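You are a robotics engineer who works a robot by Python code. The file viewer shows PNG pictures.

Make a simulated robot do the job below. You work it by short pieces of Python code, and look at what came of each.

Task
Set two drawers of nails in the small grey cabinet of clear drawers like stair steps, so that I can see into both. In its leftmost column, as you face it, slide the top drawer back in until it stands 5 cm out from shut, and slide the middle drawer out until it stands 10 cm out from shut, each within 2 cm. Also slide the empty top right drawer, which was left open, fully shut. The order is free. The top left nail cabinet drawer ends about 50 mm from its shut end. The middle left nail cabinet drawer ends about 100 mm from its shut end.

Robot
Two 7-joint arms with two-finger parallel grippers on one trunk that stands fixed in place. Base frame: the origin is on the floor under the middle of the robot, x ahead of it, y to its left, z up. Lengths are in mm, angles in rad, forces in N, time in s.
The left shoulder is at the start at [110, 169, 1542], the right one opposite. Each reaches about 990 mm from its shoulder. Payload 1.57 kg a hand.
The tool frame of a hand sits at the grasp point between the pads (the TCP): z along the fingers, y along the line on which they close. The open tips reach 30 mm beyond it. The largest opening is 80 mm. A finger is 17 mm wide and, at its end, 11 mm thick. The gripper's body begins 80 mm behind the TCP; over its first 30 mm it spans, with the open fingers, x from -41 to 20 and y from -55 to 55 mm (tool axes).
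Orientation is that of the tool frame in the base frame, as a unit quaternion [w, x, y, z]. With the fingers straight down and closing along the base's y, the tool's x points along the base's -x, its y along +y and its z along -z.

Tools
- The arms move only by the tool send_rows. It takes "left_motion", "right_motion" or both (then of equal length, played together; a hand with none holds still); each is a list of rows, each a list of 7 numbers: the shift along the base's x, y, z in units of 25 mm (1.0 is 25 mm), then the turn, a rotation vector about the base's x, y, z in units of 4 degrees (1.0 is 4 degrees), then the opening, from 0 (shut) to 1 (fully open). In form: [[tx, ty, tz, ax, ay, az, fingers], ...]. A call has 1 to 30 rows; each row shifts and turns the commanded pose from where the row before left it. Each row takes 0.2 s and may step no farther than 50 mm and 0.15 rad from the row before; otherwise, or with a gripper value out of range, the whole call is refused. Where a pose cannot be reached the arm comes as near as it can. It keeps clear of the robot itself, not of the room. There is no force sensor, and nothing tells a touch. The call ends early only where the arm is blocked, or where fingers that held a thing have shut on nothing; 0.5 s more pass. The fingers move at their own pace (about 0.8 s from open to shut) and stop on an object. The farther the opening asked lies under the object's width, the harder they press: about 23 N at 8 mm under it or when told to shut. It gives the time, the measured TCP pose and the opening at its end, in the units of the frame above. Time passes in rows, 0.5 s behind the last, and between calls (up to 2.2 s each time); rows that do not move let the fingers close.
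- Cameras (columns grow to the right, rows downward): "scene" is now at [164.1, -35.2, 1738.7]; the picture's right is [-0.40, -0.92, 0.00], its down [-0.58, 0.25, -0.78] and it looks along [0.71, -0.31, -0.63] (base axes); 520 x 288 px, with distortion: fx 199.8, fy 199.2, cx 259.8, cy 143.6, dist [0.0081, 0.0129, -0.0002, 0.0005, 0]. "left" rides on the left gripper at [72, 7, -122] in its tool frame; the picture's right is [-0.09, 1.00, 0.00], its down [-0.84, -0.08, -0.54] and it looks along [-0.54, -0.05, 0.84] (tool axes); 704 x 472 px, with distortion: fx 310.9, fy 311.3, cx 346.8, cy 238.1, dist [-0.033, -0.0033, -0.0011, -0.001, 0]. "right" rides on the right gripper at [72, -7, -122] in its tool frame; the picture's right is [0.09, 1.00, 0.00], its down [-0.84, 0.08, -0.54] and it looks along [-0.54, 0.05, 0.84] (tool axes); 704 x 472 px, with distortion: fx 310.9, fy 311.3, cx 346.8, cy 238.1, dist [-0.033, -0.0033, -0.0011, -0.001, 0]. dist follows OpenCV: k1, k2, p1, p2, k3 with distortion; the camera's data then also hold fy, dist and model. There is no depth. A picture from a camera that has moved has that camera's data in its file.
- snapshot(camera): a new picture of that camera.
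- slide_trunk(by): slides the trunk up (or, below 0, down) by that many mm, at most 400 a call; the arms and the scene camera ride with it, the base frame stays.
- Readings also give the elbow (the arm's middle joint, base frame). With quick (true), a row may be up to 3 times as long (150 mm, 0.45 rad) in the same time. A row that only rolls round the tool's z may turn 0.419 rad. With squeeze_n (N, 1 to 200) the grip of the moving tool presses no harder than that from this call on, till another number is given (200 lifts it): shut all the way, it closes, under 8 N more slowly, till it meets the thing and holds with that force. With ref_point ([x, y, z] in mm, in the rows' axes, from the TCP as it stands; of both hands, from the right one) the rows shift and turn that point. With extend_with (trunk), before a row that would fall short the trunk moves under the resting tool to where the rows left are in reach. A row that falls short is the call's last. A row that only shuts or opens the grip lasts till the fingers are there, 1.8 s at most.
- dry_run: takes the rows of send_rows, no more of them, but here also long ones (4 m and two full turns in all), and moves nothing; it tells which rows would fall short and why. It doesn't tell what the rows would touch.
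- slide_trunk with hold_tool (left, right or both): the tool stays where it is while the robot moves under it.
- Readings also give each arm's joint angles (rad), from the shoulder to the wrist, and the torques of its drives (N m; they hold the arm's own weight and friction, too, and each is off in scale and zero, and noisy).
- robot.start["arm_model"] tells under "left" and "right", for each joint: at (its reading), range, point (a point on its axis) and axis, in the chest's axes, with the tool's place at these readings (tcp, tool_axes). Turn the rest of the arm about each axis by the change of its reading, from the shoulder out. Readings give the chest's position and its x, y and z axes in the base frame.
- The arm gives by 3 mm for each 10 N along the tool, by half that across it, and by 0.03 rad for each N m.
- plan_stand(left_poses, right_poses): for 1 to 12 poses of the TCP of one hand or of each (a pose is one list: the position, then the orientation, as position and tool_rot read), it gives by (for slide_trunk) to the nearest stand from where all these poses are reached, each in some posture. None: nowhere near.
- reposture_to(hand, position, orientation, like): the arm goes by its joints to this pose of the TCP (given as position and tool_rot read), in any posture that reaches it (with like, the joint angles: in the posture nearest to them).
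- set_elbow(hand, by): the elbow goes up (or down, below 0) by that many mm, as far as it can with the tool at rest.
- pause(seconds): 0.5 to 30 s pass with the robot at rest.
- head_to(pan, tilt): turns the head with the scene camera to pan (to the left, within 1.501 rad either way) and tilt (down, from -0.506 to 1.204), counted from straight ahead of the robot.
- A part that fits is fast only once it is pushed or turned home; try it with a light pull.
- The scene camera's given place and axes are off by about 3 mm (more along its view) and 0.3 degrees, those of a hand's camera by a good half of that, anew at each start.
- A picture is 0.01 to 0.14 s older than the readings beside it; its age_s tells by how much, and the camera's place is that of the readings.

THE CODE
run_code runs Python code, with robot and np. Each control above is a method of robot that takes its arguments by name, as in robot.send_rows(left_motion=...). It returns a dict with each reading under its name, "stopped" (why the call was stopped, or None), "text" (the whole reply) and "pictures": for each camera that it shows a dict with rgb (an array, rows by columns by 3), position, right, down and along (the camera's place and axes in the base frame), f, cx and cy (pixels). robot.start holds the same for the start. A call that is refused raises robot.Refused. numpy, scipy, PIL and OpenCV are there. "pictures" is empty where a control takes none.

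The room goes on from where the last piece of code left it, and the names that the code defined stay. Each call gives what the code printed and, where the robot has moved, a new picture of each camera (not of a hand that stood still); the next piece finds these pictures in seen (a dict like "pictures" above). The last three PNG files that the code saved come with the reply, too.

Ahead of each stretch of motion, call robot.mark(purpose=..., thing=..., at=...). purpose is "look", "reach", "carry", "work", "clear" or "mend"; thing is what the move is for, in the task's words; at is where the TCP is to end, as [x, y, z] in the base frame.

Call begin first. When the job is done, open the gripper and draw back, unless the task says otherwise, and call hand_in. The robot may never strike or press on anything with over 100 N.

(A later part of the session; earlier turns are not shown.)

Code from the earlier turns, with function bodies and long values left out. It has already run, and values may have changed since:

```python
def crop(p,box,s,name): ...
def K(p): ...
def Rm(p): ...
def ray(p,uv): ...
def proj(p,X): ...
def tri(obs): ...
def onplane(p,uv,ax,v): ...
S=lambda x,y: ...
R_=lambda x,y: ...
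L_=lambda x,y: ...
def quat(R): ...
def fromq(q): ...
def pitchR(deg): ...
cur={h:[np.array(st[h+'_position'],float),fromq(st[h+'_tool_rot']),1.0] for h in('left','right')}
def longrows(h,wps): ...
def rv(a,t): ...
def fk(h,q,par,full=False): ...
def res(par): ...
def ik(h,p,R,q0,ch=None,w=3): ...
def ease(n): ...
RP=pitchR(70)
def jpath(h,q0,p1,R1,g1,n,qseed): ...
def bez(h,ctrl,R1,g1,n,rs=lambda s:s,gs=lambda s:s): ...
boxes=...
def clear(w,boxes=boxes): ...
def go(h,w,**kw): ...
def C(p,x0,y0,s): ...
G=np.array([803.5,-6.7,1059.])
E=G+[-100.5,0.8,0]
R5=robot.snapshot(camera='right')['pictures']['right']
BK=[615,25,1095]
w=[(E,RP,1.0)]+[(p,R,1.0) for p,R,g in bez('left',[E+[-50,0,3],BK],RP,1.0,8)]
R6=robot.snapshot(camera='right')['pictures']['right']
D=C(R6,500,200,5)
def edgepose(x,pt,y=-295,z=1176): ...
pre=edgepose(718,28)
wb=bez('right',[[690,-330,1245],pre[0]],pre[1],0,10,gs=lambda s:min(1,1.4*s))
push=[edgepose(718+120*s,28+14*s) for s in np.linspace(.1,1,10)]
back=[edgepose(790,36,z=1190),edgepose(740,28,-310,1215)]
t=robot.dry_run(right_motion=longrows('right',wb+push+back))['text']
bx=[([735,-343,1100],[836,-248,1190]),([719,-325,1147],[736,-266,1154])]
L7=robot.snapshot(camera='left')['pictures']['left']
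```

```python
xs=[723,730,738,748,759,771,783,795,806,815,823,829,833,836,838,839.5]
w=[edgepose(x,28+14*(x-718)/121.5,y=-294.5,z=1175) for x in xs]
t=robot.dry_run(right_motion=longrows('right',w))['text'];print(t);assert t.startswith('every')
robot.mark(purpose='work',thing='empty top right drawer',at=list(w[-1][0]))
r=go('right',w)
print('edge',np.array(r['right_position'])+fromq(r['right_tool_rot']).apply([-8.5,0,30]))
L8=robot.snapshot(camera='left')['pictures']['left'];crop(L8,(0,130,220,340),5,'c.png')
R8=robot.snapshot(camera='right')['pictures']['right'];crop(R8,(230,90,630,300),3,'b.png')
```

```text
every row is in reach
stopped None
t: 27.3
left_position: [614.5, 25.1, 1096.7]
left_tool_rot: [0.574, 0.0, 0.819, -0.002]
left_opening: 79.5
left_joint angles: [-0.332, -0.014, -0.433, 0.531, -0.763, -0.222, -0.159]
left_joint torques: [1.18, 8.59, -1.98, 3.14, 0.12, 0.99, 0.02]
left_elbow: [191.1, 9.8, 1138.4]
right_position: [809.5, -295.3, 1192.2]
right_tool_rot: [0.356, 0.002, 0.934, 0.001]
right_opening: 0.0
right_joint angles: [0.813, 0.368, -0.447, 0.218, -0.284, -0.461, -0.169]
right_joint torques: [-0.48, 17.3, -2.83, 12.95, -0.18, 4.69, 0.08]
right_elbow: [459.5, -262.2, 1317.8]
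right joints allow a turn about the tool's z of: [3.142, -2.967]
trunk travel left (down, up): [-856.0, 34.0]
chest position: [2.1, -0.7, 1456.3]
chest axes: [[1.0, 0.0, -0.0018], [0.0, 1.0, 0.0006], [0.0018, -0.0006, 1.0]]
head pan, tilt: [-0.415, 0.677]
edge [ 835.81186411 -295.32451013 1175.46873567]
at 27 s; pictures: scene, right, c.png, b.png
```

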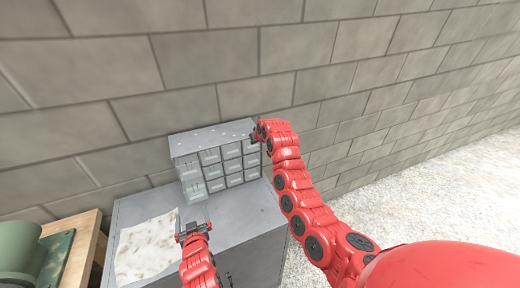

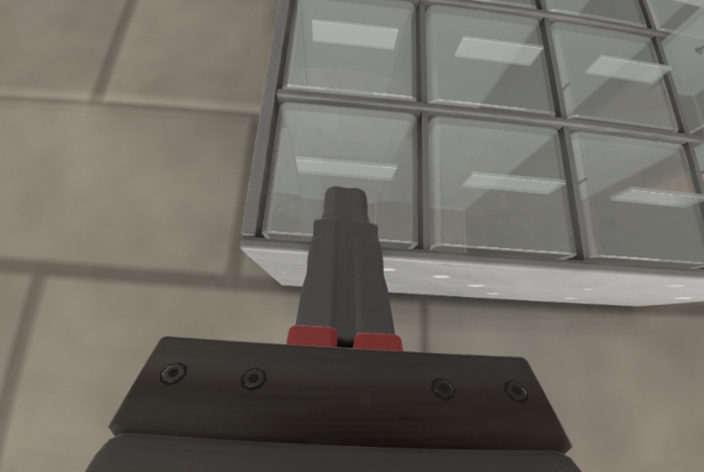

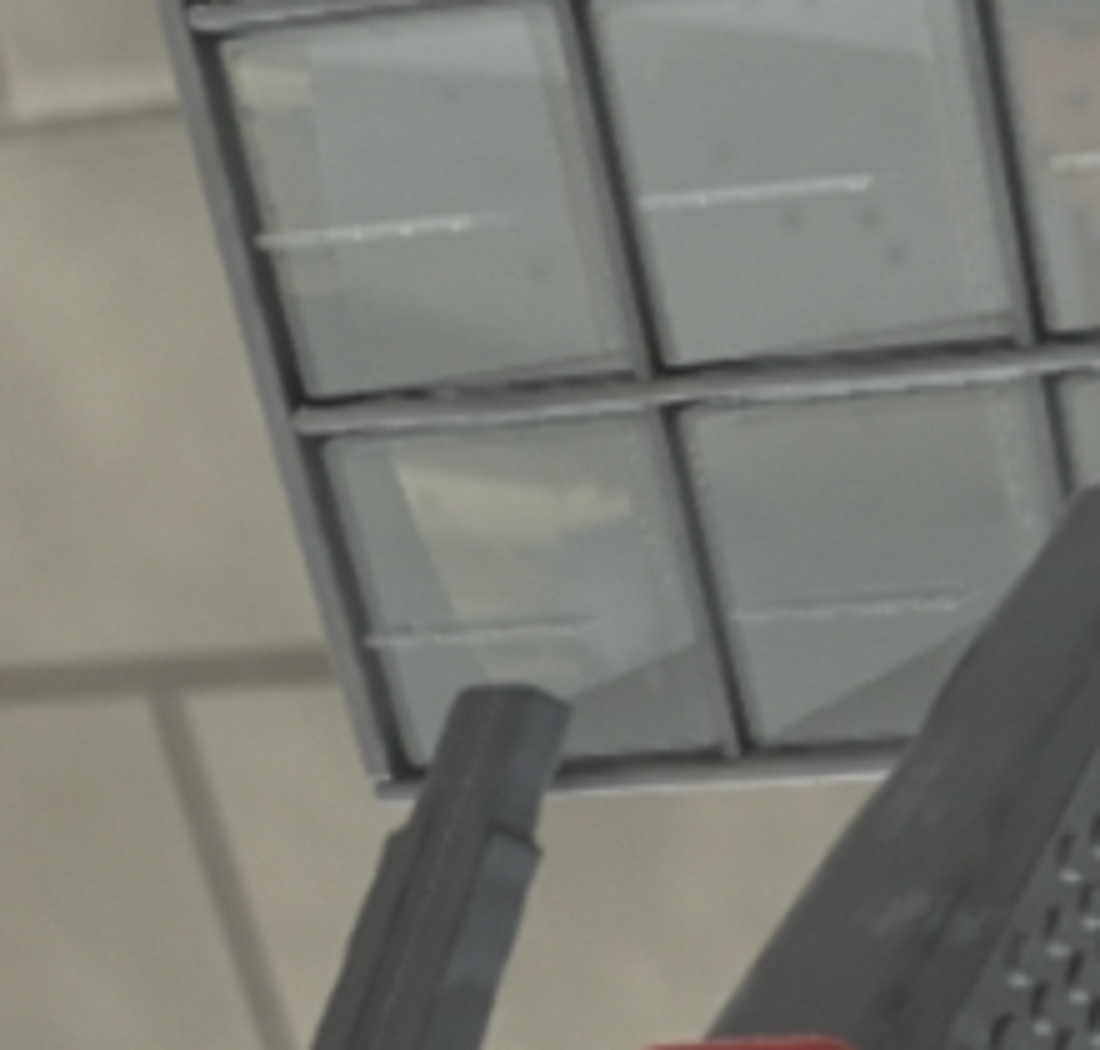

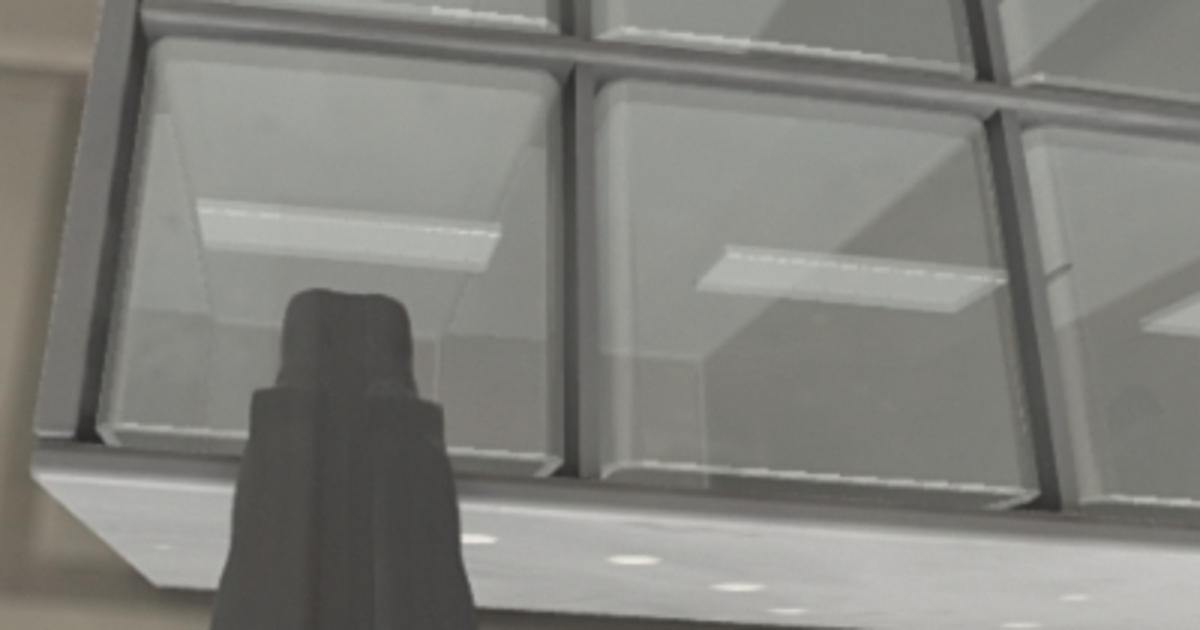

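```python
BR=[715,-315,1235]
w=bez('right',[cur['right'][0]+[-45,0,4],BR],pitchR(28),1.0,8,gs=lambda s:max(0,(s-.25)/.75))
t=robot.dry_run(right_motion=longrows('right',w))['text'];print(t);assert t.startswith('every')
robot.mark(purpose='clear',thing='empty top right drawer',at=BR)
r=go('right',w)
L9=robot.snapshot(camera='left')['pictures']['left'];crop(L9,(0,0,400,310),3,'c.png')
R9=robot.snapshot(camera='right')['pictures']['right'];crop(R9,(284,60,704,340),3,'b.png')
S9=robot.snapshot(camera='scene')['pictures']['scene'];crop(S9,(150,100,290,220),8,'a.png')
for n,X in dict(TRshut=[821,-267,1151],T3shut=[821,-170.5,1151],TL50=[771,-33,1151],ML100=[721,-33,1052]).items(): print(n,((proj(R9,X)[0]+.5-[284,60])*3).round())
```

```text
every row is in reach
stopped None
t: 29.4
left_position: [613.1, 23.8, 1096.8]
left_tool_rot: [0.574, 0.0, 0.819, -0.003]
left_opening: 79.5
left_joint angles: [-0.332, -0.014, -0.433, 0.531, -0.763, -0.222, -0.159]
left_joint torques: [0.78, 8.22, -2.09, 3.49, 0.05, 1.07, -0.03]
left_elbow: [191.1, 9.8, 1138.4]
right_position: [713.2, -316.1, 1234.7]
right_tool_rot: [0.242, 0.003, 0.97, 0.0]
right_opening: 79.7
right_joint angles: [0.794, 0.353, -0.49, 0.342, -0.48, -0.681, -0.333]
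right_joint torques: [-0.1, 11.78, -2.48, 4.2, 0.14, 0.38, 0.07]
right_elbow: [446.4, -252.0, 1342.8]
right joints allow a turn about the tool's z of: [3.316, -2.618]
trunk travel left (down, up): [-856.0, 34.0]
chest position: [4.3, -1.5, 1455.9]
chest axes: [[1.0, 0.0, -0.0025], [0.0, 1.0, 0.0008], [0.0025, -0.0008, 1.0]]
head pan, tilt: [-0.415, 0.677]
TRshut [334. 465.]
T3shut [642. 489.]
TL50 [1191.  432.]
ML100 [1185.   52.]
at 29 s; pictures: scene, right, c.png, b.png, a.png
```

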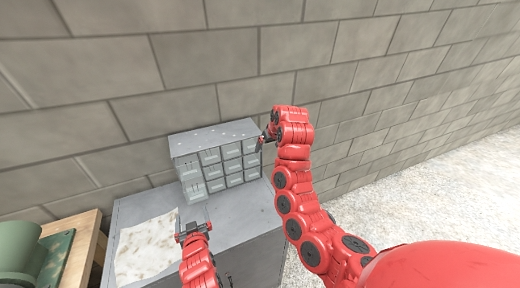

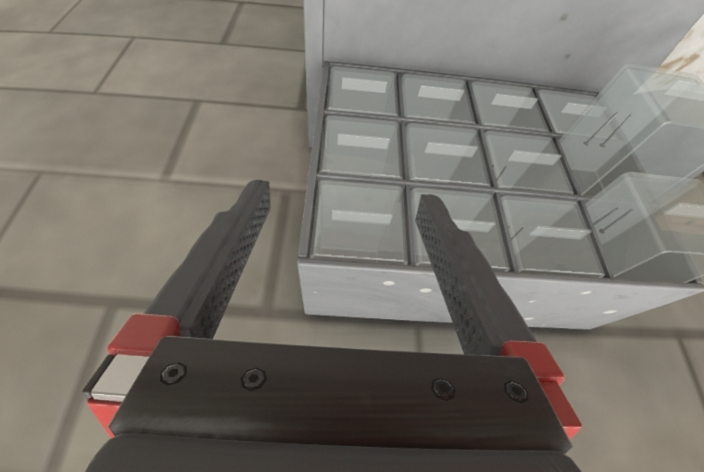

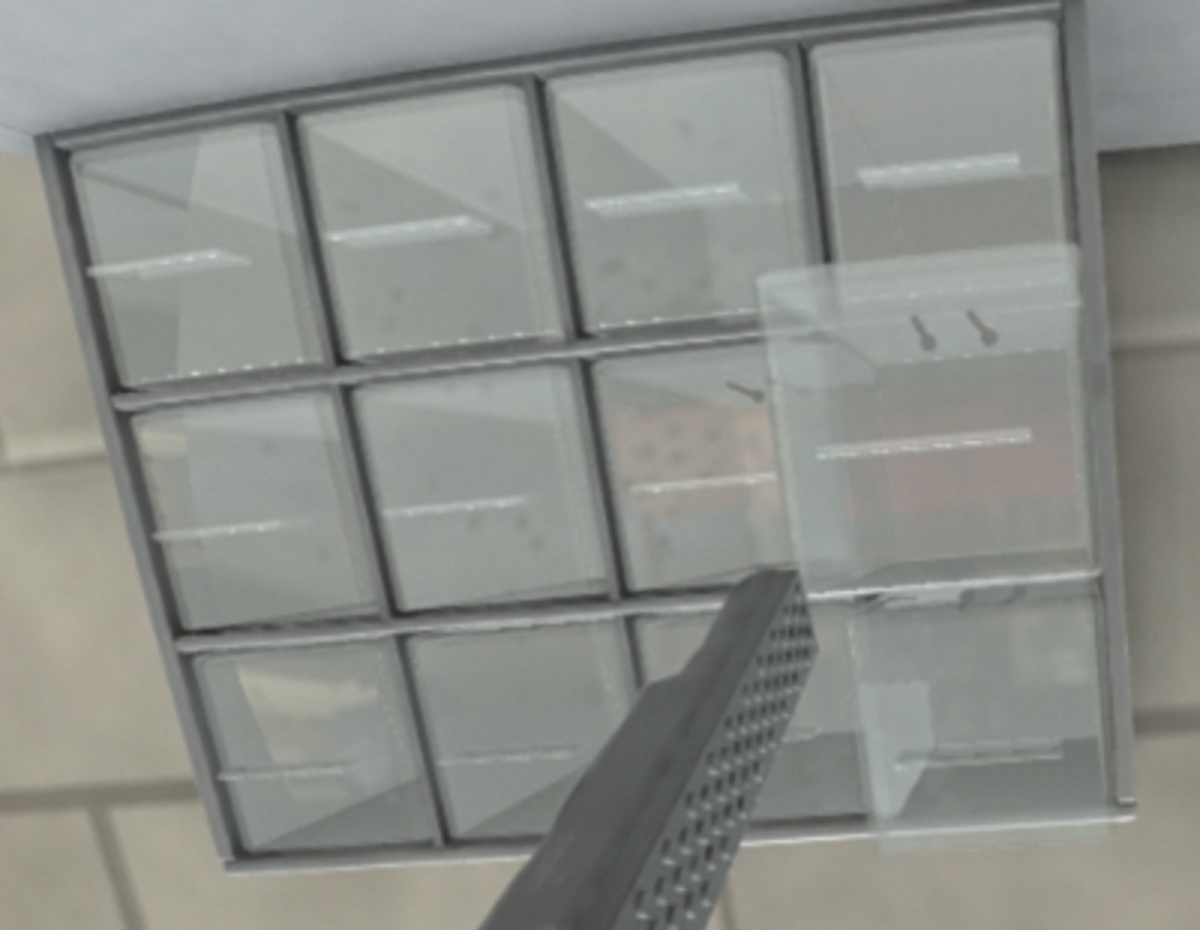

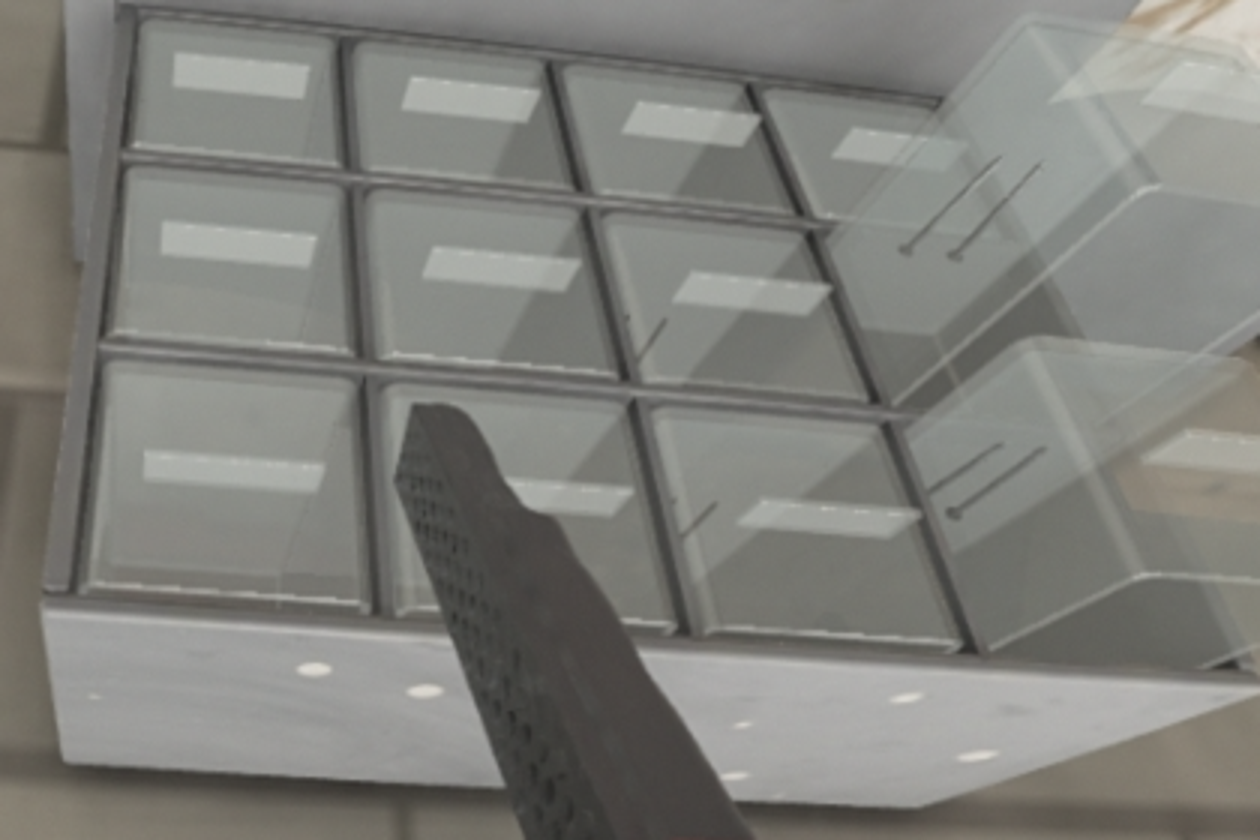

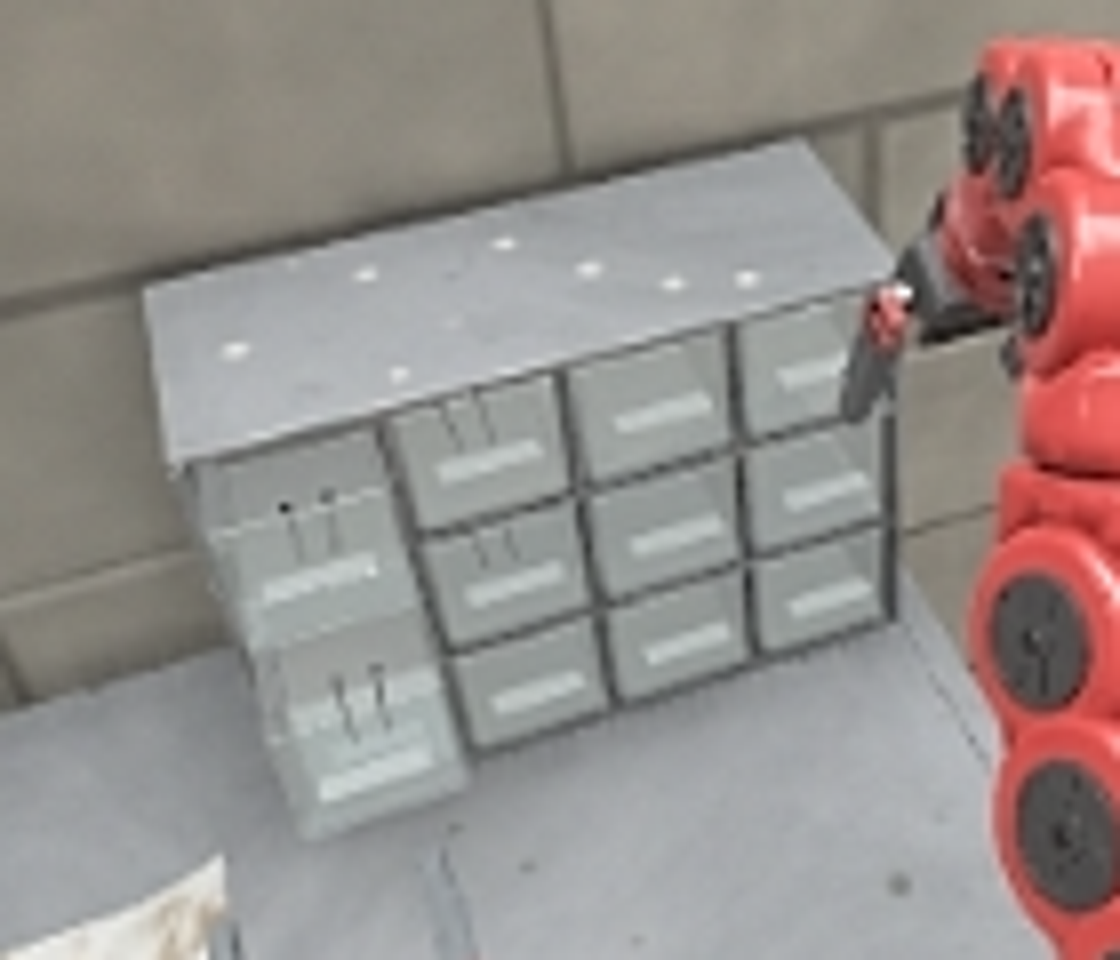

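Request:
hand_in()

```text
Handed in.
```

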